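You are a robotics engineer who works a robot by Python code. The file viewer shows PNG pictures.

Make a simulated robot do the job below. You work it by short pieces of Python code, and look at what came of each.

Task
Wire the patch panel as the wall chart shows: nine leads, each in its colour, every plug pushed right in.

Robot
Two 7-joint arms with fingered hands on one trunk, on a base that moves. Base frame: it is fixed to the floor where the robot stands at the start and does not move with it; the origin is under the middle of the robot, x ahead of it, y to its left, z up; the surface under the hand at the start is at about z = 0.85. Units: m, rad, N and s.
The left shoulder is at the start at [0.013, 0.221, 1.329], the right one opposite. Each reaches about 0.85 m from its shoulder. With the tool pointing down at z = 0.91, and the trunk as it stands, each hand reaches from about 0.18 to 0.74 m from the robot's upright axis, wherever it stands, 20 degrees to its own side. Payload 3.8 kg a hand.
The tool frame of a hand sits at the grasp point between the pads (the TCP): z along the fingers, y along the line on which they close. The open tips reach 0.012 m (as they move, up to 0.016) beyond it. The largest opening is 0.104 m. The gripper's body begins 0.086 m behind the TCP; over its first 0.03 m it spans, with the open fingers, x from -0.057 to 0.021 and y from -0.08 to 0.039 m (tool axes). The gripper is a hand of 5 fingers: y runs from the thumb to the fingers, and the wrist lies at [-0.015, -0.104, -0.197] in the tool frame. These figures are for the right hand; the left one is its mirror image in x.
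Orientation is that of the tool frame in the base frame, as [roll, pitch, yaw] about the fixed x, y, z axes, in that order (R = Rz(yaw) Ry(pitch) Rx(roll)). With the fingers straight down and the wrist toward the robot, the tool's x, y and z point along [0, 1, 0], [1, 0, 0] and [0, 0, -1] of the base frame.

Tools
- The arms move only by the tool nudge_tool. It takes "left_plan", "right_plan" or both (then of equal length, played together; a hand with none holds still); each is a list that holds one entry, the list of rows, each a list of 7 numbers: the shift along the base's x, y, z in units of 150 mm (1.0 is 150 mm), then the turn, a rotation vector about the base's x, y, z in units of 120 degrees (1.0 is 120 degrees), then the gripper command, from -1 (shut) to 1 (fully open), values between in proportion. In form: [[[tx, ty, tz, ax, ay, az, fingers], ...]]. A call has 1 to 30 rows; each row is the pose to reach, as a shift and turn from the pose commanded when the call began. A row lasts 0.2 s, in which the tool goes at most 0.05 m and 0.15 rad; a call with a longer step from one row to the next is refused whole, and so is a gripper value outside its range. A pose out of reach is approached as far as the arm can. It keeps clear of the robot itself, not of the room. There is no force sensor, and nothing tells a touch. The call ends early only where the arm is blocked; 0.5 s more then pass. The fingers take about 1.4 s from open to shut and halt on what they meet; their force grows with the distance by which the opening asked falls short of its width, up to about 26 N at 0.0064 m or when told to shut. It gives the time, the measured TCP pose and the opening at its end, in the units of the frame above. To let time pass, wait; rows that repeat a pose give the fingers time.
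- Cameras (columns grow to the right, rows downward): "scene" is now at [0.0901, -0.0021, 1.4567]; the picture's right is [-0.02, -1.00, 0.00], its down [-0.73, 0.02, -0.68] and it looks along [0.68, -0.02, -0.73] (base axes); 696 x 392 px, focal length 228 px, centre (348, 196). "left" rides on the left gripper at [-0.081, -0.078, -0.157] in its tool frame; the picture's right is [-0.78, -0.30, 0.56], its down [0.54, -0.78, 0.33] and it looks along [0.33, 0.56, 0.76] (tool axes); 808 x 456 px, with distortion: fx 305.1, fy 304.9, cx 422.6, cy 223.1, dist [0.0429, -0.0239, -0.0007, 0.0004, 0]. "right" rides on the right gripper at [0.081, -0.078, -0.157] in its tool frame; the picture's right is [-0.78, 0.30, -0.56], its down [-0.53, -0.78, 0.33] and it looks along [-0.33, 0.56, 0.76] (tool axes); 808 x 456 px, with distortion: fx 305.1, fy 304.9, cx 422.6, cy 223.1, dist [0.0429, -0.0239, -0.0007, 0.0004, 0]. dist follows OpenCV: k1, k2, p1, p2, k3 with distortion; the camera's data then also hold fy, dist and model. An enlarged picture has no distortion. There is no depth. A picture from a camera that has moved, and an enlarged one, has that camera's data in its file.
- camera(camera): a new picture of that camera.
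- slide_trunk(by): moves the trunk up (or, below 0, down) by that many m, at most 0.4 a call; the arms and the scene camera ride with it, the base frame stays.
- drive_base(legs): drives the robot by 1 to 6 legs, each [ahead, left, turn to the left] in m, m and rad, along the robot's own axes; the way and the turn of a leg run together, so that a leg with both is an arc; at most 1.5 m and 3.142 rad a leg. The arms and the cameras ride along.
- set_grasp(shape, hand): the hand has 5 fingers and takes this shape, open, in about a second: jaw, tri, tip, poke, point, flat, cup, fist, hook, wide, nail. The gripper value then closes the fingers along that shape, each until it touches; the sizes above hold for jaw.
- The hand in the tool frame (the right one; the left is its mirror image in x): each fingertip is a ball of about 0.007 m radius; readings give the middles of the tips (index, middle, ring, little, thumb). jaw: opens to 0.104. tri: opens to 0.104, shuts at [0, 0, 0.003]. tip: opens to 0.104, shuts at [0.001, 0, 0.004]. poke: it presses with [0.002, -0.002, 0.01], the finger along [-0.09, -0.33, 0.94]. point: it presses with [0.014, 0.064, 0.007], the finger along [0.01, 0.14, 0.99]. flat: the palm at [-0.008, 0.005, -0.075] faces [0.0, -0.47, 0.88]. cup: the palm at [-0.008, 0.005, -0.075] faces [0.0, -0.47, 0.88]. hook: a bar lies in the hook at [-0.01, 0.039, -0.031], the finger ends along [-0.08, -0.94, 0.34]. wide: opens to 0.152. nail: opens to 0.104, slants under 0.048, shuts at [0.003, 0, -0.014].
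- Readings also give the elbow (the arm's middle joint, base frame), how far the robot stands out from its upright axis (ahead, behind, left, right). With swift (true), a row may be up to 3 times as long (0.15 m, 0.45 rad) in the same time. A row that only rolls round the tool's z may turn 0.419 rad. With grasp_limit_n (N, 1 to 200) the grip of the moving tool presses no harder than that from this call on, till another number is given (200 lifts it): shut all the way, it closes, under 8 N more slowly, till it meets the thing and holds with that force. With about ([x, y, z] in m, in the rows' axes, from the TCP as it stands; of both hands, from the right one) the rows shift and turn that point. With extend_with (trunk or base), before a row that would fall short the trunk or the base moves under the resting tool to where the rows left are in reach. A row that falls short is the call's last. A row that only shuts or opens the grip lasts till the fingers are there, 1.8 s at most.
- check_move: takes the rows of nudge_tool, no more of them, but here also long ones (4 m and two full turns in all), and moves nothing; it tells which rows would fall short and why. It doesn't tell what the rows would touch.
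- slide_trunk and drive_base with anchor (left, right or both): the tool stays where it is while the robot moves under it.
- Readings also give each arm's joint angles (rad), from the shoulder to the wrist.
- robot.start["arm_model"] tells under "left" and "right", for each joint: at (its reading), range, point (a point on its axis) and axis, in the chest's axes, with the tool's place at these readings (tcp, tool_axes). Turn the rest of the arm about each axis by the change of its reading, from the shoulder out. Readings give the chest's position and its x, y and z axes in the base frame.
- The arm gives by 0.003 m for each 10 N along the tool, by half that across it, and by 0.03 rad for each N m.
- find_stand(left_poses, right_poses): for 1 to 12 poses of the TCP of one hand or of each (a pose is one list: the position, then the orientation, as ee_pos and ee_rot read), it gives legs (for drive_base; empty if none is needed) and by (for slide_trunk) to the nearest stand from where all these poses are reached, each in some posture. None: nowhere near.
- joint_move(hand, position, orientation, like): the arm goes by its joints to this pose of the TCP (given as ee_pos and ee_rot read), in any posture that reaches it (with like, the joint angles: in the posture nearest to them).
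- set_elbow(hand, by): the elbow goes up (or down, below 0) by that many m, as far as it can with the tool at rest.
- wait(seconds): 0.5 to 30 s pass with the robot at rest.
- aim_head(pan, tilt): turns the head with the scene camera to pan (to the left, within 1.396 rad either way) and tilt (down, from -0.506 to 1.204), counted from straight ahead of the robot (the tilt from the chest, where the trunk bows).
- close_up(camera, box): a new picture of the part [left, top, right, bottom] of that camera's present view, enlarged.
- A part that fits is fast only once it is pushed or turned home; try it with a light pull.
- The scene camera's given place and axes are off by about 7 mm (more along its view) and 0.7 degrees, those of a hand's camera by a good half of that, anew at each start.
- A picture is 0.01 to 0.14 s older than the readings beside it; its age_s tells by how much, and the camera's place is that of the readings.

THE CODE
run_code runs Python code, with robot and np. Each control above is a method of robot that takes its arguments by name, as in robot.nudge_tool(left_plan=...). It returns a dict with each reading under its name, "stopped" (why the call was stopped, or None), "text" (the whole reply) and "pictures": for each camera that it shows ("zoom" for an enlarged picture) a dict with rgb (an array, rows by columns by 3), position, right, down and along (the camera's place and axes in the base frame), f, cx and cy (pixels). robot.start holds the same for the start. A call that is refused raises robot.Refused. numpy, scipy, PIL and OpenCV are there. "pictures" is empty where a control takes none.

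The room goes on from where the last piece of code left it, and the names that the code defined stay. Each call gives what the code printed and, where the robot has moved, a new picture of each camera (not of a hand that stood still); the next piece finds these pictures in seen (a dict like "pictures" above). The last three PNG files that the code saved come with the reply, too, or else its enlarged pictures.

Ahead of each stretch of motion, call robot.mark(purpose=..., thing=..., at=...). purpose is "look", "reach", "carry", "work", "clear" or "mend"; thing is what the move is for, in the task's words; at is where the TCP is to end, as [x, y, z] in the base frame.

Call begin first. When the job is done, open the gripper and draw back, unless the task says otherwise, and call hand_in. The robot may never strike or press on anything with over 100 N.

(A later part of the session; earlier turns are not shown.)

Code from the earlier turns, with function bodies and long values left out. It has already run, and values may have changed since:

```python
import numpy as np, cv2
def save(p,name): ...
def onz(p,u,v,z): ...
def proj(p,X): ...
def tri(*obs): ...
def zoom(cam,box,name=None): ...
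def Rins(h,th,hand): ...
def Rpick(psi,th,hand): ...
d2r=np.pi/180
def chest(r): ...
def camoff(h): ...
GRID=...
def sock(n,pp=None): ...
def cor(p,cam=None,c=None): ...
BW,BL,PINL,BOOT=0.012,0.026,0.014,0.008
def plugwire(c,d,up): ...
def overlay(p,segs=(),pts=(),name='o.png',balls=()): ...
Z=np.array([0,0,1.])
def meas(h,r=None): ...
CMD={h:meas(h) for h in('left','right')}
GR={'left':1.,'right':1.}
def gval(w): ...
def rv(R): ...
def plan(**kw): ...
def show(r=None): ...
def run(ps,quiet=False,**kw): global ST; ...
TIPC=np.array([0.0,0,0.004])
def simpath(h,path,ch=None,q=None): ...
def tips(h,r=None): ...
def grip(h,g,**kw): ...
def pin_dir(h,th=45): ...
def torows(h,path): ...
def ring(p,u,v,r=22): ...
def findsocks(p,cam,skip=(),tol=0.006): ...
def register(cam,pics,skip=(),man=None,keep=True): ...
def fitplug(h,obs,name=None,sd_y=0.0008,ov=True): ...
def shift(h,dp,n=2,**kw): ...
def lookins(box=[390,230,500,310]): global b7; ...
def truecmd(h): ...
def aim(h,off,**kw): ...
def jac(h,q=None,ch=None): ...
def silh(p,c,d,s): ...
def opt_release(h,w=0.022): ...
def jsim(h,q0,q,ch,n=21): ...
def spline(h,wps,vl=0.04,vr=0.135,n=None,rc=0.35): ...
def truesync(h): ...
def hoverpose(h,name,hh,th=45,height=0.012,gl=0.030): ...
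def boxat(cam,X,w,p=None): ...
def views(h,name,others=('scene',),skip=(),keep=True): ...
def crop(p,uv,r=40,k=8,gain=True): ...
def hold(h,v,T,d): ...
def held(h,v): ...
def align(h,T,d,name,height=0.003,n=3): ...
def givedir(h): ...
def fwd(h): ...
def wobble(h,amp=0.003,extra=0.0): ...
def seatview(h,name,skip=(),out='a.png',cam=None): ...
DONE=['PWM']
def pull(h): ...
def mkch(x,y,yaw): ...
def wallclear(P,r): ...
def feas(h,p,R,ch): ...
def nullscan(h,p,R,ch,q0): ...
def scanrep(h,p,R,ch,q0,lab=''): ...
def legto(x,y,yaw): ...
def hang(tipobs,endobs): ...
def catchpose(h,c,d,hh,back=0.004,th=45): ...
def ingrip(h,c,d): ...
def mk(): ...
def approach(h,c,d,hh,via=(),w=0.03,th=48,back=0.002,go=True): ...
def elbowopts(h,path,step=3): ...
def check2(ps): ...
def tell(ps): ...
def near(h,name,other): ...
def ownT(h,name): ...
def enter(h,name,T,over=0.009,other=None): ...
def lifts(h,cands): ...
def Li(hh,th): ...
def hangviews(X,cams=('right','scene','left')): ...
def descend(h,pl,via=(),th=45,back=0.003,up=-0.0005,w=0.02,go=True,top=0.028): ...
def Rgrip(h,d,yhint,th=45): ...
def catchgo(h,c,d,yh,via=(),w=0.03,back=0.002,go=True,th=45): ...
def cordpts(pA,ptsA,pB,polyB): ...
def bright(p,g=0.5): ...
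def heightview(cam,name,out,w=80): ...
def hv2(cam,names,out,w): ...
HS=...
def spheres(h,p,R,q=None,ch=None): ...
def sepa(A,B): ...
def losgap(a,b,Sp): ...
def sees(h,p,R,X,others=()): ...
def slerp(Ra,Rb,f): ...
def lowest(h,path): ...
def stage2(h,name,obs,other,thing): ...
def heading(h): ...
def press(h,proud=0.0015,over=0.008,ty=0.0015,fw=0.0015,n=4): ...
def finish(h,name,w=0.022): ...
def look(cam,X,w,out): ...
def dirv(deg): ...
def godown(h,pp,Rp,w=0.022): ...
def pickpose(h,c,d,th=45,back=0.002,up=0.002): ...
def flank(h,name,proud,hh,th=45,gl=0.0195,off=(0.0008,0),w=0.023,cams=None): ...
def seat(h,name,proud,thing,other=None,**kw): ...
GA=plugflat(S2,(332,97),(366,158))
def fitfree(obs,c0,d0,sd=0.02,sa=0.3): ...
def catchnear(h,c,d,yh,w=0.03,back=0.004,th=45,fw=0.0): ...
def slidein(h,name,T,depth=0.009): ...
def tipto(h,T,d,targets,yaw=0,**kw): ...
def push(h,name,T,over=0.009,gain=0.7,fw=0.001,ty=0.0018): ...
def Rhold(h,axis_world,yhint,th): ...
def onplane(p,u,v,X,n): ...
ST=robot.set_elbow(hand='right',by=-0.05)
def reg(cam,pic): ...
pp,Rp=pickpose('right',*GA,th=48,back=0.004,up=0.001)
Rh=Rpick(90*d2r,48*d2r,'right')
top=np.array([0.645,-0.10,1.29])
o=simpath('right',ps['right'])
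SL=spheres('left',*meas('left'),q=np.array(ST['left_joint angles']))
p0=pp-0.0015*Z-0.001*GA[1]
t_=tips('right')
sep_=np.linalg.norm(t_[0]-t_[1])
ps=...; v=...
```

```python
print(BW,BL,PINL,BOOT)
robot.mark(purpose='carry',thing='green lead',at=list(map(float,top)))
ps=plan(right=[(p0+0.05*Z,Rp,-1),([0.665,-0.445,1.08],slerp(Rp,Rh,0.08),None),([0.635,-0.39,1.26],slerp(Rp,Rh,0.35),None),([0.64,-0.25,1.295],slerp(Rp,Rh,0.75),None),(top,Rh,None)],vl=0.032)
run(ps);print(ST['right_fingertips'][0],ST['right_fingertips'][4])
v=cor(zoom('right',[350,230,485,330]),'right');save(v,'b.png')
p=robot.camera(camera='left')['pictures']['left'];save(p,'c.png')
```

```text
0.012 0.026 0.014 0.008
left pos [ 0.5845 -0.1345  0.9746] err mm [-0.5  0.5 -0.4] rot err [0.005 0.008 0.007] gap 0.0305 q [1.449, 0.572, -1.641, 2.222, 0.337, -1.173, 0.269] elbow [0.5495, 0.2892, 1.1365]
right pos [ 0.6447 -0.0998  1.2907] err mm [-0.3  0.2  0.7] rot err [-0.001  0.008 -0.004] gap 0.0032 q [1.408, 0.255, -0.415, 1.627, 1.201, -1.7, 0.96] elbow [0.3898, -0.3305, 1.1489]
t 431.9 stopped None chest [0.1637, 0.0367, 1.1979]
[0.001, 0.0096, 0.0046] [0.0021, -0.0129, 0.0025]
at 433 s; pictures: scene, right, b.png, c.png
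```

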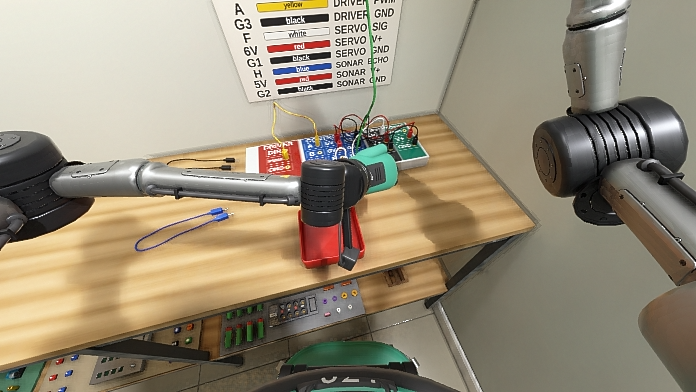

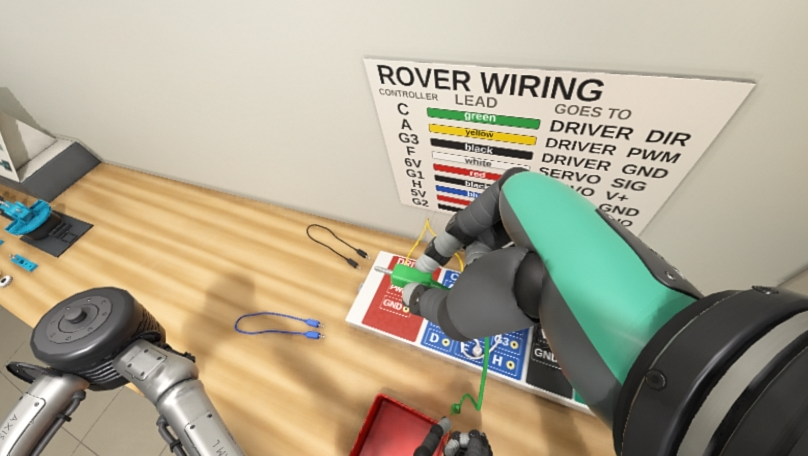

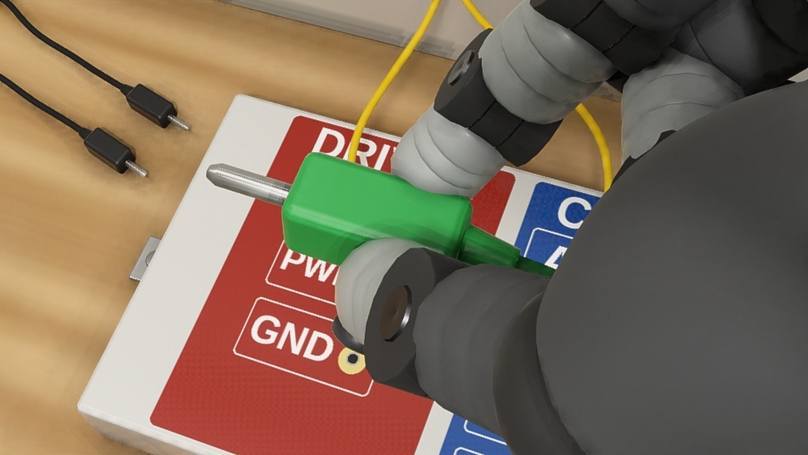

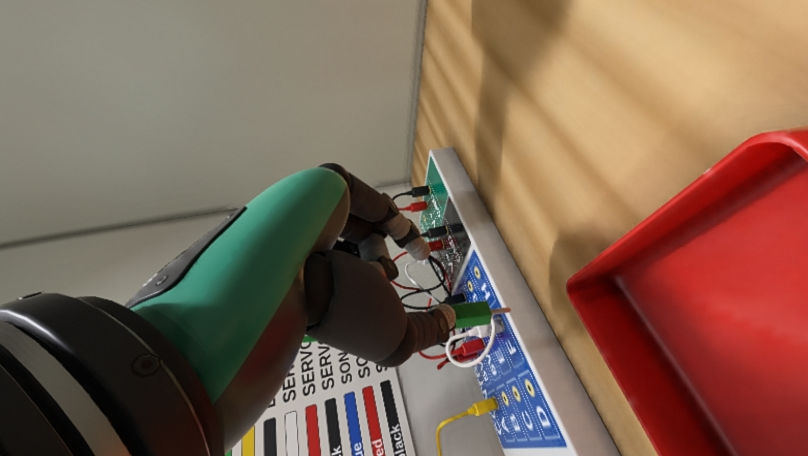

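```python
import time
X=np.array([0.615,-0.115,0.955])
vs=hangviews(X,cams=('right','left'))
time.sleep(0.7)
v2=cor(zoom('left',boxat('left',X,135)),'left');save(v2,'c.png')
print(robot.camera(camera='left')['text'][:200])
```

```text
right [[], ['D', 'G3', 'H']] dx [ 0.3 -0.1 -0.2  0.2  0.8 -0.4] rms mm 0.012
left [[], ['B', 'C', 'D', 'H']] dx [ 0.1  0.7 -0.1 -0.   0.4 -0.6] rms mm 0.02
taken
at 437 s; pictures: a.png, b.png, c.png
```

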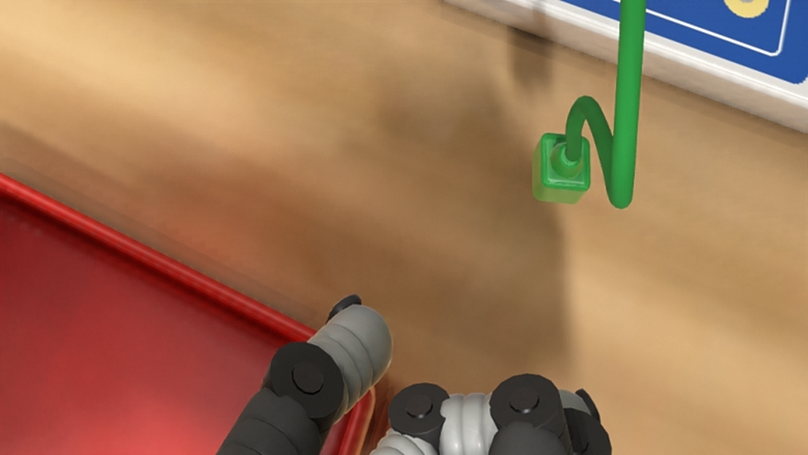

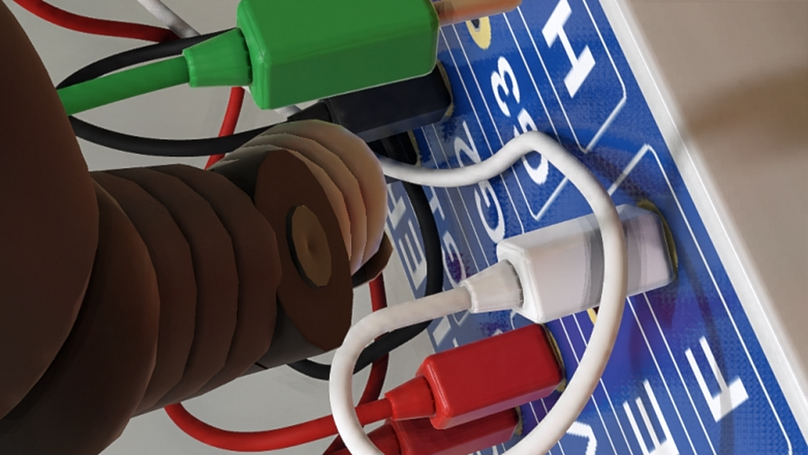

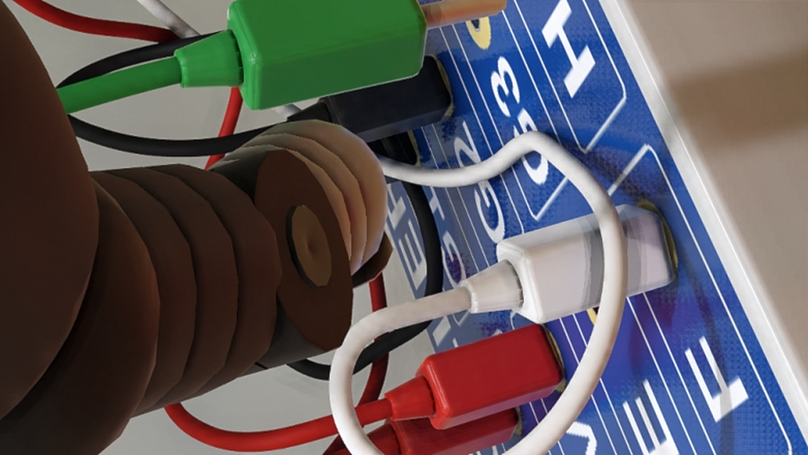

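```python
X=tri((vs[0],562,165),(vs[1],340,35));print(X);X=X[0]
time.sleep(1.5)
vs=hangviews(X,cams=('right','left'))
time.sleep(0.45)
v2=cor(zoom('left',boxat('left',X,135)),'left');save(v2,'c.png')
```

```text
(array([ 0.6401, -0.1489,  0.9462]), [0.0009, 0.0009])
right [['H'], ['DGND', 'D', 'G3', 'H']] dx [ 0.4 -0.3 -0.3 -0.2  0.2 -1.4] rms mm 0.054
left [['H'], ['B', 'C', 'D', 'H']] dx [ 0.1  0.7 -0.1 -0.1  0.4 -0.7] rms mm 0.018
at 437 s; pictures: a.png, b.png, c.png
```

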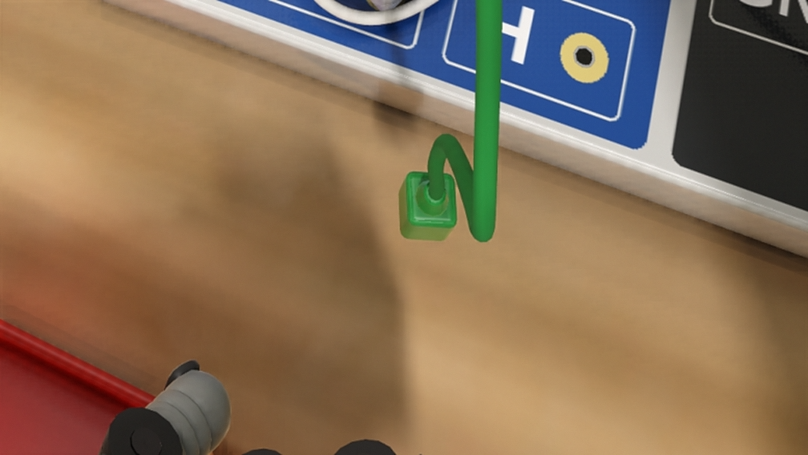

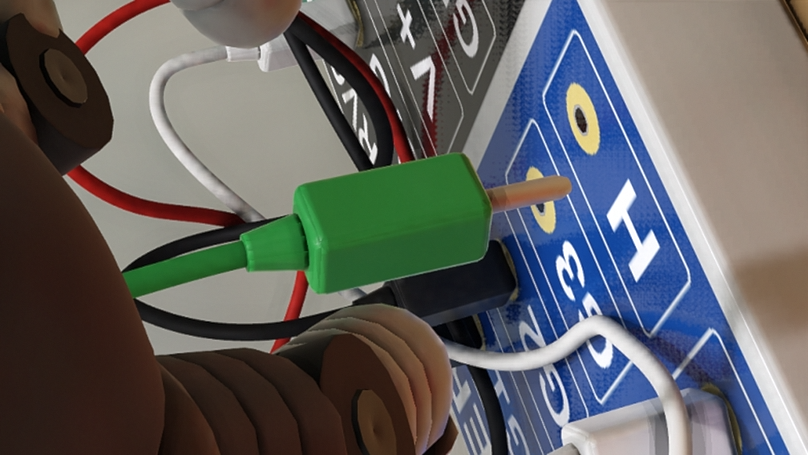

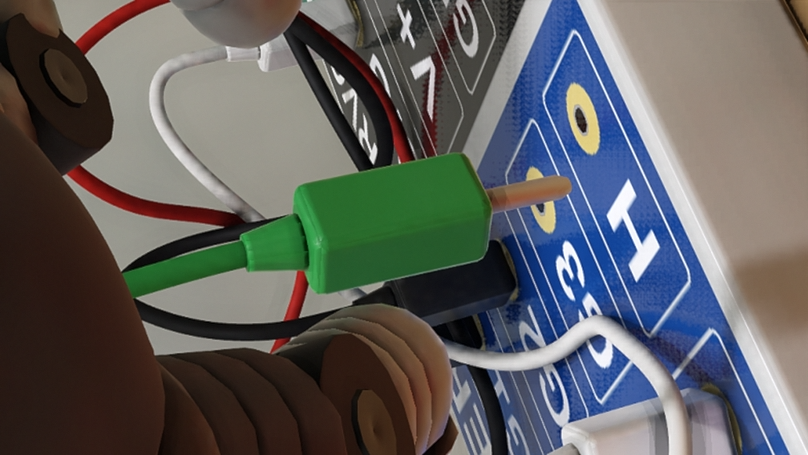

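```python
vr_,vl_=vs
c,d=fitfree([(vl_,0,(572,184)),(vl_,0.048,(243,252)),(vr_,0.040,(431,199)),(vr_,0.048,(435,193)),(vr_,0.014,(424,215))],X,-Z)
A_=onz(vr_,407,225,c[2]+0.013);B_=onz(vr_,455,226,c[2]+0.013);print(A_,B_,np.degrees(np.arctan2(*(B_-A_)[1::-1])))
yh=(B_-A_)/np.linalg.norm(B_-A_)
overlay(crop(vr_,proj(vr_,c),r=60,k=5),plugwire(c,d,yh),name='a.png');overlay(vl_,plugwire(c,d,yh),name='b.png')
```

```text
res [-0.7 -0.5  0.6  0.2  0.7 -0.3 -0.1  0.4 -1.1 -0.2  0.4 -0.2 -0.  -0.1 -0. ] [ 0.6473 -0.1534  0.9458] [ 0.0009  0.0446 -0.999 ]
[ 0.6401 -0.1493  0.9588] [ 0.6431 -0.1603  0.9588] -74.9233544612691
at 437 s; pictures: a.png, b.png
```

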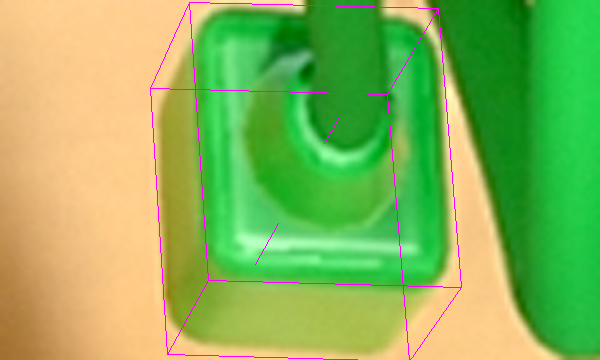

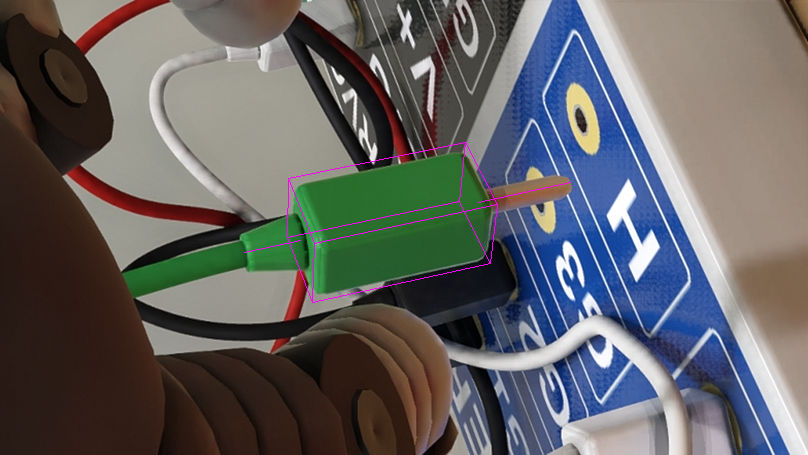

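```python
truesync('left')
for hh in (15,10,5):
    yh_=np.array([np.sin(hh*d2r),-np.cos(hh*d2r),0])
    R=Rgrip('left',d,yh_,49);hv=R[:,2]-(R[:,2]@d)*d;hv/=np.linalg.norm(hv);pc=c-0.004*d-R@TIPC;g=gval(0.03)
    path=[(p,R_,g) for p,R_,_ in spline('left',[(pc-0.028*hv,R,g)])]+[(pc-f*hv,R,g) for f in(0.012,0.003,0)]
    print(hh,tell({'left':path}))
print(sock('C'),sock('DIR'))
```

```text
every row is in reach
left 7 rows | sim err 0.000 clear 0.109 at 3 [0.5487 0.2119 1.1183] end q [ 1.41  0.35 -1.63  1.9   0.3  -1.37  0.37] elbow [0.5506 0.2252 1.1223]
15 True
every row is in reach
left 5 rows | sim err 0.000 clear 0.110 at 1 [0.5506 0.2293 1.1219] end q [ 1.42  0.4  -1.64  1.94  0.32 -1.28  0.32] elbow [0.5517 0.2401 1.1259]
10 True
every row is in reach
left 5 rows | sim err 0.000 clear 0.111 at 1 [0.5515 0.2465 1.1259] end q [ 1.44  0.45 -1.64  1.96  0.34 -1.18  0.27] elbow [0.5521 0.2545 1.13  ]
5 True
[ 0.7488 -0.0764  0.8858] [0.8244 0.0134 0.8858]
at 437 s; pictures: scene
```

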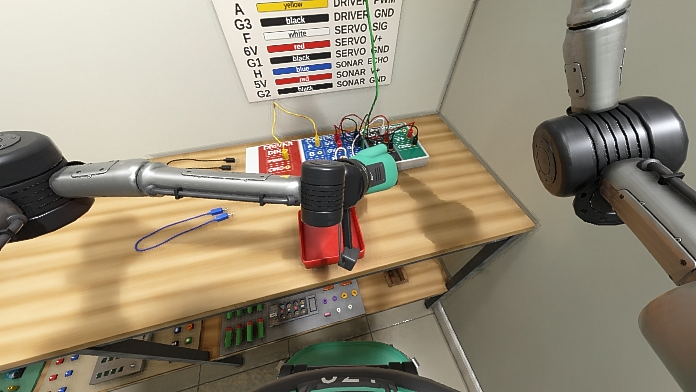

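```python
hh=13;yh_=np.array([np.sin(hh*d2r),-np.cos(hh*d2r),0])
robot.mark(purpose='reach',thing='second plug of the green lead',at=list(map(float,c+0.004*Z)))
v=catchnear('left',c,d,yh_,th=49)
vr2=look('right',c,70,'b.png');overlay(vr2,plugwire(c,d,yh),balls=[(t,.007) for t in tips('left')],name='b.png')
```

```text
every row is in reach
left 7 rows | sim err 0.000 clear 0.110 at 3 [0.5496 0.2189 1.1197] end q [ 1.42  0.37 -1.63  1.92  0.31 -1.33  0.35] elbow [0.5511 0.2312 1.1237]
left pos [ 0.645  -0.1538  0.951 ] err mm [ 0.6  0.6 -1.4] rot err [-0.001  0.006  0.007] gap 0.0298 q [1.412, 0.365, -1.625, 1.909, 0.314, -1.335, 0.354] elbow [0.5488, 0.2318, 1.1218]
right pos [ 0.6453 -0.1001  1.2911] err mm [ 0.3 -0.1  1.1] rot err [ 0.002  0.006 -0.006] gap 0.0043 q [1.407, 0.255, -0.414, 1.625, 1.199, -1.698, 0.96] elbow [0.3898, -0.3305, 1.1489]
t 438.9 stopped None chest [0.1628, 0.0376, 1.1982]
plug centre from pinch: ahead -0.1, to index 1.0, below 2.2 mm
right [[], ['D', 'G3', 'H'], ['G3', 'H']] dx [ 0.3 -0.1 -0.2  0.2  0.8 -0.5] rms mm 0.023
at 439 s; pictures: scene, left, a.png, b.png
```

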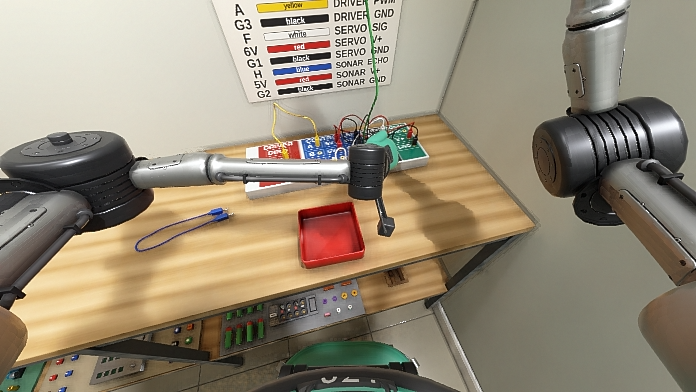

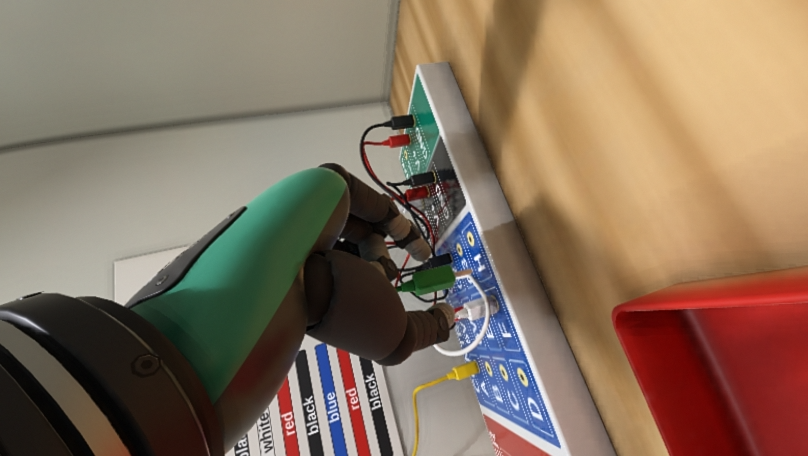

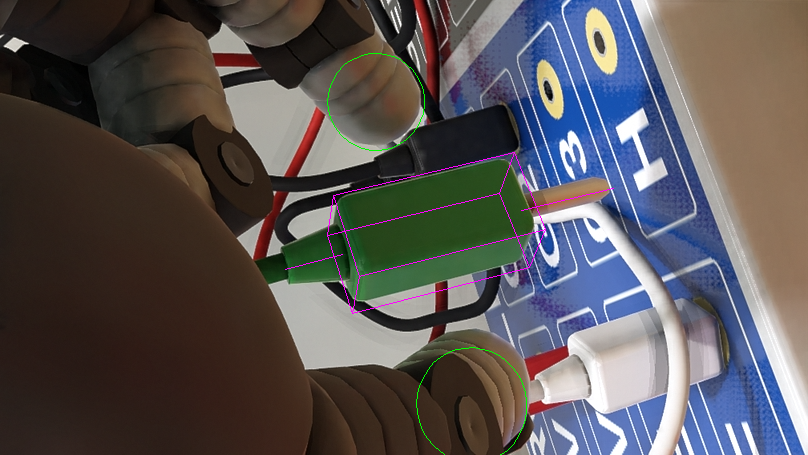

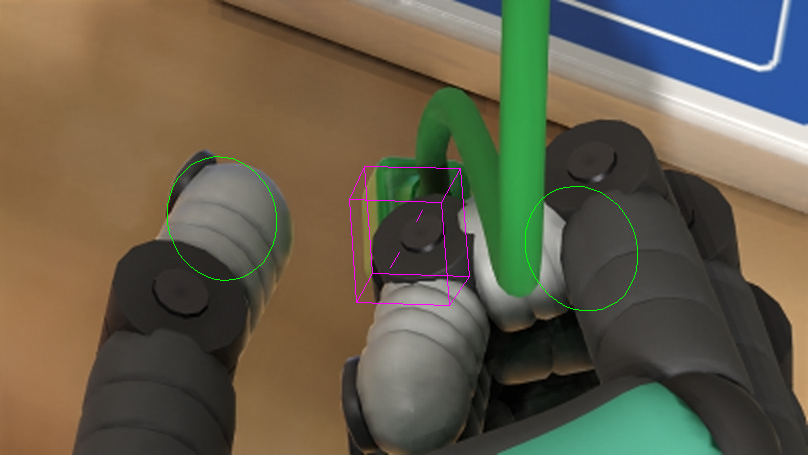

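```python
truesync('left');p0,R0=CMD['left']
run({'left':[(p0+0.0015*Z,R0,-1)]},grasp_limit_n=13,quiet=True);grip('left',-1,quiet=True);print(ST['left_fingertips'][0],ST['left_fingertips'][4],ST['left_opening'] if 'left_opening' in ST else '')
vl=look('left',c,135,'a.png');vr2=look('right',c,70,'b.png')
v=cor(zoom('right',[350,230,485,330]),'right');save(v,'c.png')
```

```text
[-0.0025, 0.0086, 0.0045] [0.0005, -0.0117, 0.0022] 
left [['G3'], ['B', 'C', 'D', 'G3', 'H'], ['ECHO']] dx [ 0.3 -0.2  0.7  0.8 -1.   0.2] rms mm 0.05
right [[], ['DGND', 'D', 'G3', 'H'], ['G3', 'H']] dx [ 0.3 -0.1 -0.  -0.1  0.6 -0.9] rms mm 0.031
at 441 s; pictures: scene, left, a.png, b.png, c.png
```

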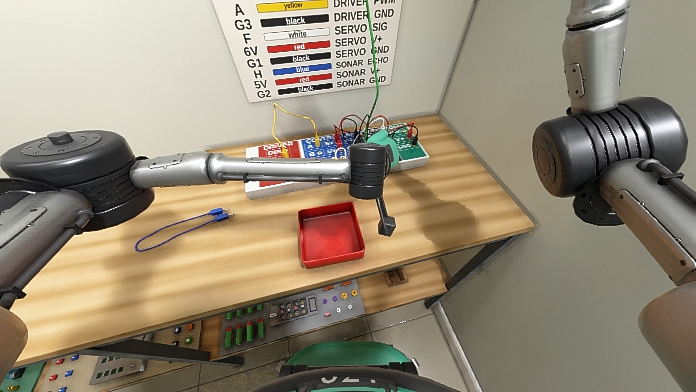

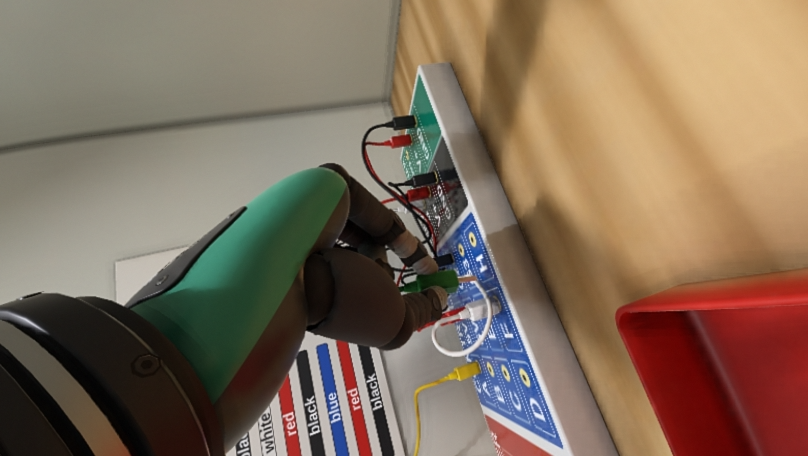

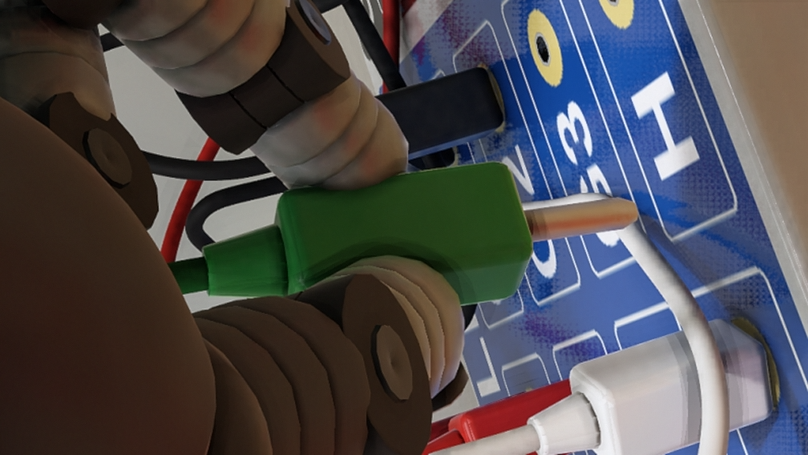

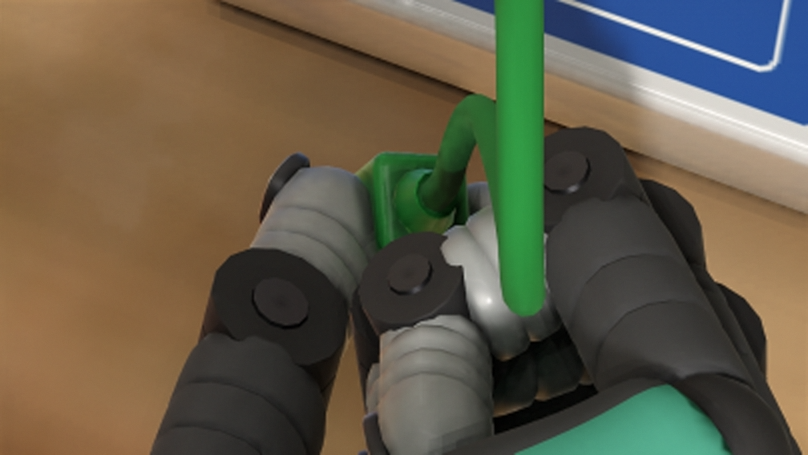

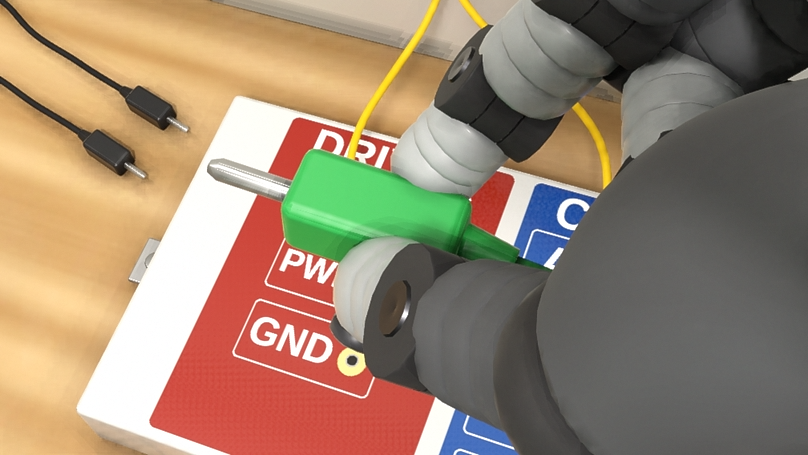

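```python
Tr,dr=fitplug('right',[(v,0,(208,168)),(v,0.014,(290,191)),(v,0.048,(518,260))],ov=True)
Tl,dl=fitplug('left',[(vl,0,(638,211)),(vl,0.014,(520,223)),(vl,0.048,(205,270)),(vr2,0.048,(432,200))],ov=False)
overlay(vl,plugwire(Tl-0.027*dl,dl,meas('left')[1][:,1]),name='b.png')
pr,Rr=meas('right');pl,Rl=meas('left')
tr_t,dr_t=Rr.T@(Tr-pr),Rr.T@dr;tl_t,dl_t=Rl.T@(Tl-pl),Rl.T@dl
print(np.degrees(np.arctan2(dr_t[0],dr_t[2])),np.degrees(np.arctan2(-dl_t[0],dl_t[2])))
for k in GRID: print(k,sock(k))
```

```text
tip [ 0.6447 -0.0647  1.2899] dir [0.0418 0.9977 0.0525] tilt deg 93.0 | tool tip [ 0.0254 -0.0007  0.0246] dir [0.7763 0.0371 0.6293] grip from tip 0.0318 off 0.0001 -0.0004 res [-0.6 -0.2  1.6  0.9 -0.4 -0.4  0.9  0.1 -0.1 -0.3]
tip [ 0.6485 -0.149   0.9194] dir [-0.0031  0.1347 -0.9909] tilt deg 7.7 | tool tip [-0.0217 -0.0021  0.0261] dir [-0.7362 -0.0886  0.671 ] grip from tip 0.0306 off -0.0022 0.0029 res [ 0.3 -0.5 -0.9  1.5  0.5  1.5  0.4  0.8 -2.2 -2.8  0.7  0.2]
50.972927547115376 47.6531698876032
DIR [0.8244 0.0134 0.8858]
PWM [0.7895 0.0155 0.8858]
DGND [0.7545 0.0176 0.8858]
A [ 0.8188 -0.0807  0.8858]
B [ 0.7838 -0.0786  0.8858]
C [ 0.7488 -0.0764  0.8858]
D [ 0.7138 -0.0743  0.8858]
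V5 [ 0.8153 -0.1386  0.8858]
V6 [ 0.7803 -0.1365  0.8858]
E [ 0.7453 -0.1343  0.8858]
F [ 0.7103 -0.1322  0.8858]
G1 [ 0.8118 -0.1965  0.8858]
G2 [ 0.7768 -0.1944  0.8858]
G3 [ 0.7418 -0.1922  0.8858]
H [ 0.7068 -0.1901  0.8858]
SIG [ 0.8067 -0.2802  0.8858]
SV [ 0.7717 -0.2781  0.8858]
SGND [ 0.7368 -0.276   0.8858]
ECHO [ 0.8022 -0.3542  0.8858]
NV [ 0.7673 -0.3521  0.8858]
NGND [ 0.7323 -0.35    0.8858]
at 441 s; pictures: a.png, b.png
```

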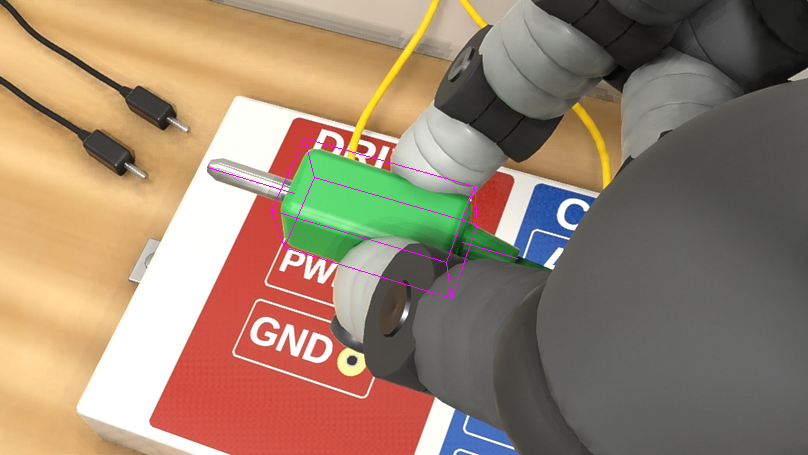

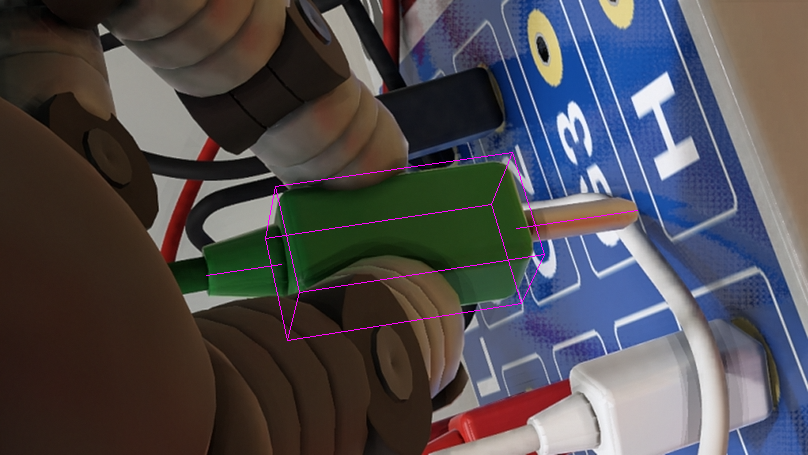

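```python
print(HS)
def plugsph(names=None):
    return np.array([np.r_[sock(n)+z*Z,r] for n in (names or DONE) for z,r in((0.007,.0085),(0.02,.0085),(0.031,.004),(0.042,0.003))])
def tryins(h,name,hhs,th,gl=0.0185):
    ch=chest(ST);P=plugsph()
    for hh in hhs:
        R=Rins(hh*d2r,th*d2r,h);p=sock(name)+gl*Z-R@TIPC
        path=spline(h,[(p+0.05*Z,R,None),(p,R,None)]);o=simpath(h,path)
        S=spheres(h,p,R);D=np.linalg.norm(S[:,None,:3]-P[None,:,:3],axis=2)-S[:,None,3]-P[None,:,3];i,j=np.unravel_index(D.argmin(),D.shape)
        print(h,name,hh,'err %.3f clear %.3f'%(max(x[1] for x in o),min(x[2] for x in o)),'plug gap %.3f'%D.min(),DONE[j//4],i,'q',o[-1][0].round(2),'elbow',o[-1][3].round(3))
tryins('right','C',(-20,-10,0,10,20,30,45),51)
tryins('left','DIR',(-50,-40,-30,-20,-10,0,10),48)
```

```text
[[ 0.     0.012  0.002  0.009]
 [ 0.    -0.012  0.002  0.009]
 [ 0.003  0.025 -0.025  0.011]
 [ 0.     0.03  -0.055  0.013]
 [ 0.    -0.03  -0.025  0.012]
 [ 0.    -0.045 -0.055  0.018]
 [-0.012  0.015 -0.05   0.02 ]
 [-0.035  0.012 -0.06   0.02 ]
 [-0.018 -0.005 -0.095  0.04 ]
 [-0.018 -0.045 -0.12   0.04 ]
 [-0.015 -0.075 -0.155  0.04 ]
 [-0.015 -0.104 -0.197  0.052]
 [ 0.081 -0.078 -0.165  0.028]
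 [ 0.04  -0.085 -0.165  0.015]]
right C -20 err 0.000 clear 0.057 plug gap 0.017 F 5 q [ 0.97  0.4  -1.17  1.63  0.48 -0.72 -0.57] elbow [ 0.323 -0.335  1.025]
right C -10 err 0.000 clear 0.057 plug gap 0.007 F 5 q [ 0.93  0.42 -1.08  1.6   0.8  -0.66 -1.  ] elbow [ 0.314 -0.338  1.019]
right C 0 err 0.000 clear 0.057 plug gap -0.002 F 5 q [ 0.88  0.39 -0.95  1.52  1.13 -0.72 -1.46] elbow [ 0.311 -0.331  1.009]
right C 10 err 0.000 clear 0.057 plug gap -0.007 F 5 q [ 0.84  0.32 -0.81  1.42  1.34 -0.89 -1.83] elbow [ 0.315 -0.315  1.001]
right C 20 err 0.000 clear 0.057 plug gap -0.003 F 5 q [ 0.86  0.24 -0.71  1.27  1.45 -1.08 -2.09] elbow [ 0.328 -0.298  1.003]
right C 30 err 0.000 clear 0.057 plug gap 0.005 F 5 q [ 0.92  0.16 -0.64  1.09  1.52 -1.27 -2.31] elbow [ 0.348 -0.282  1.016]
right C 45 err 0.000 clear 0.057 plug gap 0.010 F 8 q [ 1.12  0.02 -0.6   0.66  1.56 -1.53 -2.65] elbow [ 0.39  -0.252  1.064]
left DIR -50 err 0.000 clear 0.052 plug gap -0.010 PWM 2 q [ 1.34  0.74 -1.46  1.02  2.46 -1.05 -2.57] elbow [0.532 0.339 1.123]
left DIR -40 err 0.000 clear 0.066 plug gap -0.007 PWM 2 q [ 1.35  0.83 -1.5   1.22  2.43 -0.8  -2.4 ] elbow [0.522 0.365 1.128]
left DIR -30 err 0.000 clear 0.066 plug gap -0.002 PWM 2 q [ 1.38  0.9  -1.58  1.39  2.33 -0.56 -2.18] elbow [0.515 0.381 1.137]
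left DIR -20 err 0.000 clear 0.066 plug gap -0.001 PWM 6 q [ 1.49  0.92 -1.74  1.51  2.13 -0.32 -1.83] elbow [0.515 0.387 1.155]
left DIR -10 err 0.000 clear 0.066 plug gap 0.001 PWM 6 q [ 1.68  0.89 -2.    1.61  1.28 -0.15 -0.77] elbow [0.523 0.379 1.185]
left DIR 0 err 0.000 clear 0.066 plug gap 0.005 PWM 6 q [ 1.46  0.91 -1.72  1.68  0.67 -0.39 -0.21] elbow [0.516 0.383 1.149]
left DIR 10 err 0.000 clear 0.066 plug gap 0.009 PWM 6 q [ 1.39  0.87 -1.64  1.71  0.44 -0.6   0.06] elbow [0.519 0.373 1.136]
at 441 s; pictures: none, as the robot has not moved
```

```python
def Rfor(h,dt,hh):
    "hand orientation that stands a plug with tool direction dt upright, at heading hh"
    yw=np.array([-np.sin(hh*d2r),np.cos(hh*d2r),0])*(1 if h=='right' else -1)
    yt=np.array([0,1.,0]);yt=yt-(yt@dt)*dt;yt/=np.linalg.norm(yt)
    return np.c_[-Z,yw,np.cross(-Z,yw)]@np.c_[dt,yt,np.cross(dt,yt)].T
RC=Rfor('right',dr_t,-18);pC=sock('C')+0.014*Z-RC@tr_t
qC=simpath('right',spline('right',[(pC,RC,None)]))[-1][0];SR=spheres('right',pC,RC,q=qC);print(pC,qC)
res=[]
for hh in (-20,-10,0,10):
  RL=Rfor('left',dl_t,hh)
  for x in (0.70,0.74,0.78):
    for y in (0.04,0.08,0.12):
      for z in (0.96,1.0):
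        p=np.array([x,y,z]);s=min(sees('left',p,RL,sock('C')+k*Z,[SR]) for k in(0,0.014,0.025))
        if s>0.004:
            res.append((hh,x,y,z,round(s,3),round(sepa(spheres('left',p,RL),SR),3),round(np.linalg.norm(p+RL@camoff('left')-sock('C')),3)))
for r in res: print(r)
```

```text
[ 0.7465 -0.0735  0.9349] [ 1.0261  0.3997 -1.1553  1.6588  0.5717 -0.7881 -0.6503]
(-20, 0.7, 0.04, 0.96, np.float64(0.013), np.float64(0.037), np.float64(0.33))
(-20, 0.7, 0.04, 1.0, np.float64(0.011), np.float64(0.032), np.float64(0.346))
(-20, 0.7, 0.08, 0.96, np.float64(0.012), np.float64(0.075), np.float64(0.361))
(-20, 0.7, 0.08, 1.0, np.float64(0.011), np.float64(0.071), np.float64(0.376))
(-20, 0.7, 0.12, 0.96, np.float64(0.012), np.float64(0.114), np.float64(0.394))
(-20, 0.7, 0.12, 1.0, np.float64(0.011), np.float64(0.111), np.float64(0.408))
(-20, 0.74, 0.04, 0.96, np.float64(0.012), np.float64(0.032), np.float64(0.31))
(-20, 0.74, 0.04, 1.0, np.float64(0.008), np.float64(0.035), np.float64(0.327))
(-20, 0.74, 0.08, 0.96, np.float64(0.012), np.float64(0.072), np.float64(0.343))
(-20, 0.74, 0.08, 1.0, np.float64(0.01), np.float64(0.073), np.float64(0.358))
(-20, 0.74, 0.12, 0.96, np.float64(0.012), np.float64(0.112), np.float64(0.378))
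(-20, 0.74, 0.12, 1.0, np.float64(0.01), np.float64(0.113), np.float64(0.392))
(-20, 0.78, 0.04, 0.96, np.float64(0.01), np.float64(0.043), np.float64(0.294))
(-20, 0.78, 0.04, 1.0, np.float64(0.006), np.float64(0.049), np.float64(0.311))
(-20, 0.78, 0.08, 0.96, np.float64(0.011), np.float64(0.079), np.float64(0.329))
(-20, 0.78, 0.08, 1.0, np.float64(0.009), np.float64(0.084), np.float64(0.344))
(-20, 0.78, 0.12, 0.96, np.float64(0.011), np.float64(0.117), np.float64(0.365))
(-20, 0.78, 0.12, 1.0, np.float64(0.009), np.float64(0.121), np.float64(0.379))
(-10, 0.7, 0.04, 0.96, np.float64(0.013), np.float64(0.031), np.float64(0.324))
(-10, 0.7, 0.04, 1.0, np.float64(0.012), np.float64(0.027), np.float64(0.34))
(-10, 0.7, 0.08, 0.96, np.float64(0.013), np.float64(0.069), np.float64(0.353))
(-10, 0.7, 0.08, 1.0, np.float64(0.012), np.float64(0.066), np.float64(0.368))
(-10, 0.7, 0.12, 0.96, np.float64(0.013), np.float64(0.108), np.float64(0.384))
(-10, 0.7, 0.12, 1.0, np.float64(0.011), np.float64(0.106), np.float64(0.398))
(-10, 0.74, 0.04, 0.96, np.float64(0.012), np.float64(0.025), np.float64(0.301))
(-10, 0.74, 0.04, 1.0, np.float64(0.009), np.float64(0.031), np.float64(0.318))
(-10, 0.74, 0.08, 0.96, np.float64(0.012), np.float64(0.065), np.float64(0.332))
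(-10, 0.74, 0.08, 1.0, np.float64(0.01), np.float64(0.069), np.float64(0.348))
(-10, 0.74, 0.12, 0.96, np.float64(0.012), np.float64(0.105), np.float64(0.365))
(-10, 0.74, 0.12, 1.0, np.float64(0.01), np.float64(0.107), np.float64(0.379))
(-10, 0.78, 0.04, 0.96, np.float64(0.011), np.float64(0.037), np.float64(0.281))
(-10, 0.78, 0.04, 1.0, np.float64(0.006), np.float64(0.043), np.float64(0.3))
(-10, 0.78, 0.08, 0.96, np.float64(0.011), np.float64(0.073), np.float64(0.314))
(-10, 0.78, 0.08, 1.0, np.float64(0.008), np.float64(0.078), np.float64(0.331))
(-10, 0.78, 0.12, 0.96, np.float64(0.011), np.float64(0.111), np.float64(0.349))
(-10, 0.78, 0.12, 1.0, np.float64(0.009), np.float64(0.115), np.float64(0.364))
(0, 0.7, 0.04, 0.96, np.float64(0.014), np.float64(0.022), np.float64(0.317))
(0, 0.7, 0.04, 1.0, np.float64(0.012), np.float64(0.023), np.float64(0.333))
(0, 0.7, 0.08, 0.96, np.float64(0.014), np.float64(0.06), np.float64(0.343))
(0, 0.7, 0.08, 1.0, np.float64(0.012), np.float64(0.062), np.float64(0.358))
(0, 0.7, 0.12, 0.96, np.float64(0.013), np.float64(0.099), np.float64(0.372))
(0, 0.7, 0.12, 1.0, np.float64(0.012), np.float64(0.102), np.float64(0.386))
(0, 0.74, 0.04, 0.96, np.float64(0.013), np.float64(0.019), np.float64(0.29))
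(0, 0.74, 0.04, 1.0, np.float64(0.01), np.float64(0.024), np.float64(0.308))
(0, 0.74, 0.08, 0.96, np.float64(0.013), np.float64(0.058), np.float64(0.319))
(0, 0.74, 0.08, 1.0, np.float64(0.01), np.float64(0.062), np.float64(0.335))
(0, 0.74, 0.12, 0.96, np.float64(0.012), np.float64(0.098), np.float64(0.35))
(0, 0.74, 0.12, 1.0, np.float64(0.011), np.float64(0.1), np.float64(0.365))
(0, 0.78, 0.04, 0.96, np.float64(0.012), np.float64(0.033), np.float64(0.267))
(0, 0.78, 0.04, 1.0, np.float64(0.006), np.float64(0.04), np.float64(0.287))
(0, 0.78, 0.08, 0.96, np.float64(0.011), np.float64(0.067), np.float64(0.298))
(0, 0.78, 0.08, 1.0, np.float64(0.007), np.float64(0.073), np.float64(0.316))
(0, 0.78, 0.12, 0.96, np.float64(0.012), np.float64(0.104), np.float64(0.331))
(0, 0.78, 0.12, 1.0, np.float64(0.009), np.float64(0.109), np.float64(0.347))
(10, 0.7, 0.04, 0.96, np.float64(0.015), np.float64(0.014), np.float64(0.307))
(10, 0.7, 0.04, 1.0, np.float64(0.013), np.float64(0.019), np.float64(0.324))
(10, 0.7, 0.08, 0.96, np.float64(0.014), np.float64(0.053), np.float64(0.33))
(10, 0.7, 0.08, 1.0, np.float64(0.013), np.float64(0.057), np.float64(0.346))
(10, 0.7, 0.12, 0.96, np.float64(0.014), np.float64(0.092), np.float64(0.357))
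(10, 0.7, 0.12, 1.0, np.float64(0.012), np.float64(0.095), np.float64(0.371))
(10, 0.74, 0.04, 0.96, np.float64(0.014), np.float64(0.013), np.float64(0.278))
(10, 0.74, 0.04, 1.0, np.float64(0.012), np.float64(0.02), np.float64(0.296))
(10, 0.74, 0.08, 0.96, np.float64(0.013), np.float64(0.052), np.float64(0.304))
(10, 0.74, 0.08, 1.0, np.float64(0.011), np.float64(0.056), np.float64(0.321))
(10, 0.74, 0.12, 0.96, np.float64(0.013), np.float64(0.092), np.float64(0.332))
(10, 0.74, 0.12, 1.0, np.float64(0.011), np.float64(0.095), np.float64(0.348))
(10, 0.78, 0.04, 0.96, np.float64(0.012), np.float64(0.027), np.float64(0.252))
(10, 0.78, 0.04, 1.0, np.float64(0.008), np.float64(0.038), np.float64(0.272))
(10, 0.78, 0.08, 0.96, np.float64(0.012), np.float64(0.062), np.float64(0.28))
(10, 0.78, 0.08, 1.0, np.float64(0.008), np.float64(0.069), np.float64(0.299))
(10, 0.78, 0.12, 0.96, np.float64(0.012), np.float64(0.099), np.float64(0.311))
(10, 0.78, 0.12, 1.0, np.float64(0.008), np.float64(0.105), np.float64(0.328))
at 441 s; pictures: none, as the robot has not moved
```

```python
truesync('right');truesync('left')
RL=Rfor('left',dl_t,5);pL=np.array([0.755,0.075,0.975])
print(np.degrees(np.linalg.norm(rv(RC@CMD['right'][1].T))))
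R0=CMD['right'][1]
ps=plan(right=[([0.66,-0.085,1.22],slerp(R0,RC,0.35),None),([0.70,-0.08,1.10],slerp(R0,RC,0.85),None),(pC+[-0.005,0,0.06],RC,None),(pC,RC,None)],
        left=[([0.65,-0.06,0.985],None,None),([0.69,0.05,0.985],RL,None),(pL,RL,None)],vl=0.035)
# the left hand does its way in the first 60 % of the time
N=len(ps['right']);L_=spline('left',[([0.65,-0.06,0.985],None,None),([0.69,0.05,0.985],RL,None),(pL,RL,None)],n=int(N*0.7))
ps['left']=L_+[L_[-1]]*(N-len(L_))
print(tell(ps))
def both(ps):
    oR=simpath('right',ps['right']);oL=simpath('left',ps['left'])
    for a,b,x,y in zip(ps['right'],ps['left'],oR,oL):
        print(a[0].round(3),b[0].round(3),'dist %.3f sep %.3f'%(np.linalg.norm(a[0]-b[0]),sepa(spheres('right',a[0],a[1],q=x[0]),spheres('left',b[0],b[1],q=y[0]))),'clr %.3f'%x[2],x[0].round(2))
both(ps)
```

```text
113.39857123911544
every row is in reach
right 19 rows | sim err 0.000 clear 0.084 at 13 [ 0.3515 -0.3525  1.0863] end q [ 1.02  0.4  -1.15  1.66  0.57 -0.79 -0.65] elbow [ 0.3315 -0.3374  1.0372]
left 19 rows | sim err 0.000 clear 0.116 at 0 [0.5509 0.242  1.1264] end q [ 1.49  1.27 -1.64  2.11  0.59 -0.5  -0.05] elbow [0.453  0.4622 1.172 ]
True
[ 0.646 -0.098  1.284] [ 0.644 -0.144  0.959] dist 0.328 sep 0.148 clr 0.111 [ 1.4   0.26 -0.43  1.63  1.19 -1.68  0.89]
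[ 0.649 -0.095  1.27 ] [ 0.646 -0.121  0.966] dist 0.306 sep 0.161 clr 0.111 [ 1.39  0.26 -0.46  1.64  1.18 -1.66  0.78]
[ 0.652 -0.093  1.257] [ 0.647 -0.098  0.973] dist 0.284 sep 0.152 clr 0.110 [ 1.39  0.27 -0.5   1.66  1.16 -1.64  0.67]
[ 0.655 -0.09   1.244] [ 0.65  -0.076  0.979] dist 0.265 sep 0.141 clr 0.109 [ 1.38  0.28 -0.53  1.68  1.14 -1.62  0.56]
[ 0.658 -0.087  1.231] [ 0.654 -0.053  0.983] dist 0.250 sep 0.128 clr 0.108 [ 1.37  0.29 -0.57  1.7   1.12 -1.59  0.45]
[ 0.661 -0.085  1.217] [ 0.661 -0.03   0.985] dist 0.238 sep 0.118 clr 0.106 [ 1.36  0.3  -0.61  1.72  1.1  -1.56  0.35]
[ 0.666 -0.084  1.201] [ 0.669 -0.008  0.985] dist 0.229 sep 0.114 clr 0.104 [ 1.34  0.31 -0.65  1.74  1.08 -1.52  0.24]
[ 0.672 -0.084  1.185] [0.677 0.015 0.985] dist 0.223 sep 0.116 clr 0.101 [ 1.32  0.32 -0.69  1.76  1.05 -1.48  0.14]
[ 0.677 -0.083  1.169] [0.687 0.036 0.985] dist 0.220 sep 0.120 clr 0.098 [ 1.31  0.34 -0.73  1.78  1.02 -1.44  0.03]
[ 0.682 -0.082  1.154] [0.702 0.051 0.983] dist 0.218 sep 0.120 clr 0.095 [ 1.29  0.35 -0.77  1.81  0.98 -1.39 -0.07]
[ 0.687 -0.082  1.138] [0.722 0.062 0.98 ] dist 0.216 sep 0.117 clr 0.092 [ 1.27  0.37 -0.81  1.83  0.95 -1.34 -0.17]
[ 0.693 -0.081  1.122] [0.744 0.071 0.977] dist 0.216 sep 0.111 clr 0.089 [ 1.25  0.39 -0.86  1.85  0.91 -1.29 -0.27]
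[ 0.698 -0.08   1.105] [0.755 0.075 0.975] dist 0.210 sep 0.102 clr 0.086 [ 1.23  0.41 -0.91  1.86  0.87 -1.24 -0.36]
[ 0.708 -0.079  1.08 ] [0.755 0.075 0.975] dist 0.192 sep 0.088 clr 0.084 [ 1.2   0.42 -0.96  1.86  0.81 -1.16 -0.45]
[ 0.72  -0.077  1.049] [0.755 0.075 0.975] dist 0.173 sep 0.070 clr 0.086 [ 1.16  0.42 -1.01  1.82  0.75 -1.07 -0.52]
[ 0.733 -0.075  1.018] [0.755 0.075 0.975] dist 0.157 sep 0.062 clr 0.089 [ 1.13  0.42 -1.07  1.78  0.69 -0.98 -0.6 ]
[ 0.741 -0.074  0.985] [0.755 0.075 0.975] dist 0.150 sep 0.050 clr 0.092 [ 1.09  0.41 -1.11  1.73  0.64 -0.9  -0.64]
[ 0.745 -0.074  0.952] [0.755 0.075 0.975] dist 0.151 sep 0.054 clr 0.096 [ 1.05  0.4  -1.14  1.68  0.59 -0.83 -0.65]
[ 0.746 -0.074  0.935] [0.755 0.075 0.975] dist 0.154 sep 0.053 clr 0.088 [ 1.02  0.4  -1.15  1.66  0.57 -0.79 -0.65]
at 441 s; pictures: scene
```

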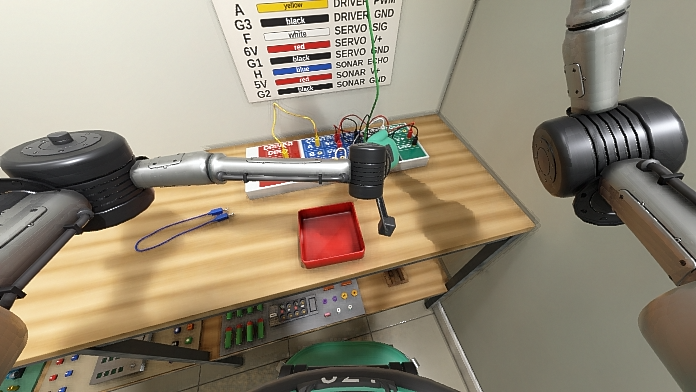

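```python
robot.mark(purpose='carry',thing='green lead to socket C',at=list(map(float,pC)))
run(ps,grasp_limit_n=14)
print(ST['right_fingertips'][0],ST['right_fingertips'][4],ST['left_fingertips'][0],ST['left_fingertips'][4])
vo,v2=views('right','C',others=('left',),skip=DONE+['C'])
```

```text
left pos [0.7553 0.0754 0.9734] err mm [ 0.3  0.4 -1.6] rot err [0.001 0.004 0.007] gap 0.0051 q [1.494, 1.265, -1.651, 2.112, 0.579, -0.513, -0.031] elbow [0.4516, 0.4592, 1.174]
right pos [ 0.7455 -0.0719  0.9332] err mm [-1.   1.6 -1.7] rot err [ 0.     0.001 -0.002] gap 0.0018 q [1.016, 0.398, -1.148, 1.663, 0.562, -0.791, -0.649] elbow [0.3316, -0.3374, 1.0381]
t 445.3 stopped None chest [0.1632, 0.0379, 1.1968]
[0.0018, 0.0105, 0.0056] [0.0009, -0.0133, 0.0038] [-0.0014, 0.009, 0.0038] [0.0005, -0.0117, 0.0022]
right [['D'], ['DGND'], ['D', 'G3']] dx [-0.7  0.7  0.7 -1.6 -1.2 -1. ] rms mm 0.022
left [['B'], ['DGND', 'B', 'D', 'E']] dx [-1.1  0.1  0.   1.1  0.2 -0.8] rms mm 0.034
at 445 s; pictures: scene, right, left, a.png, b.png
```

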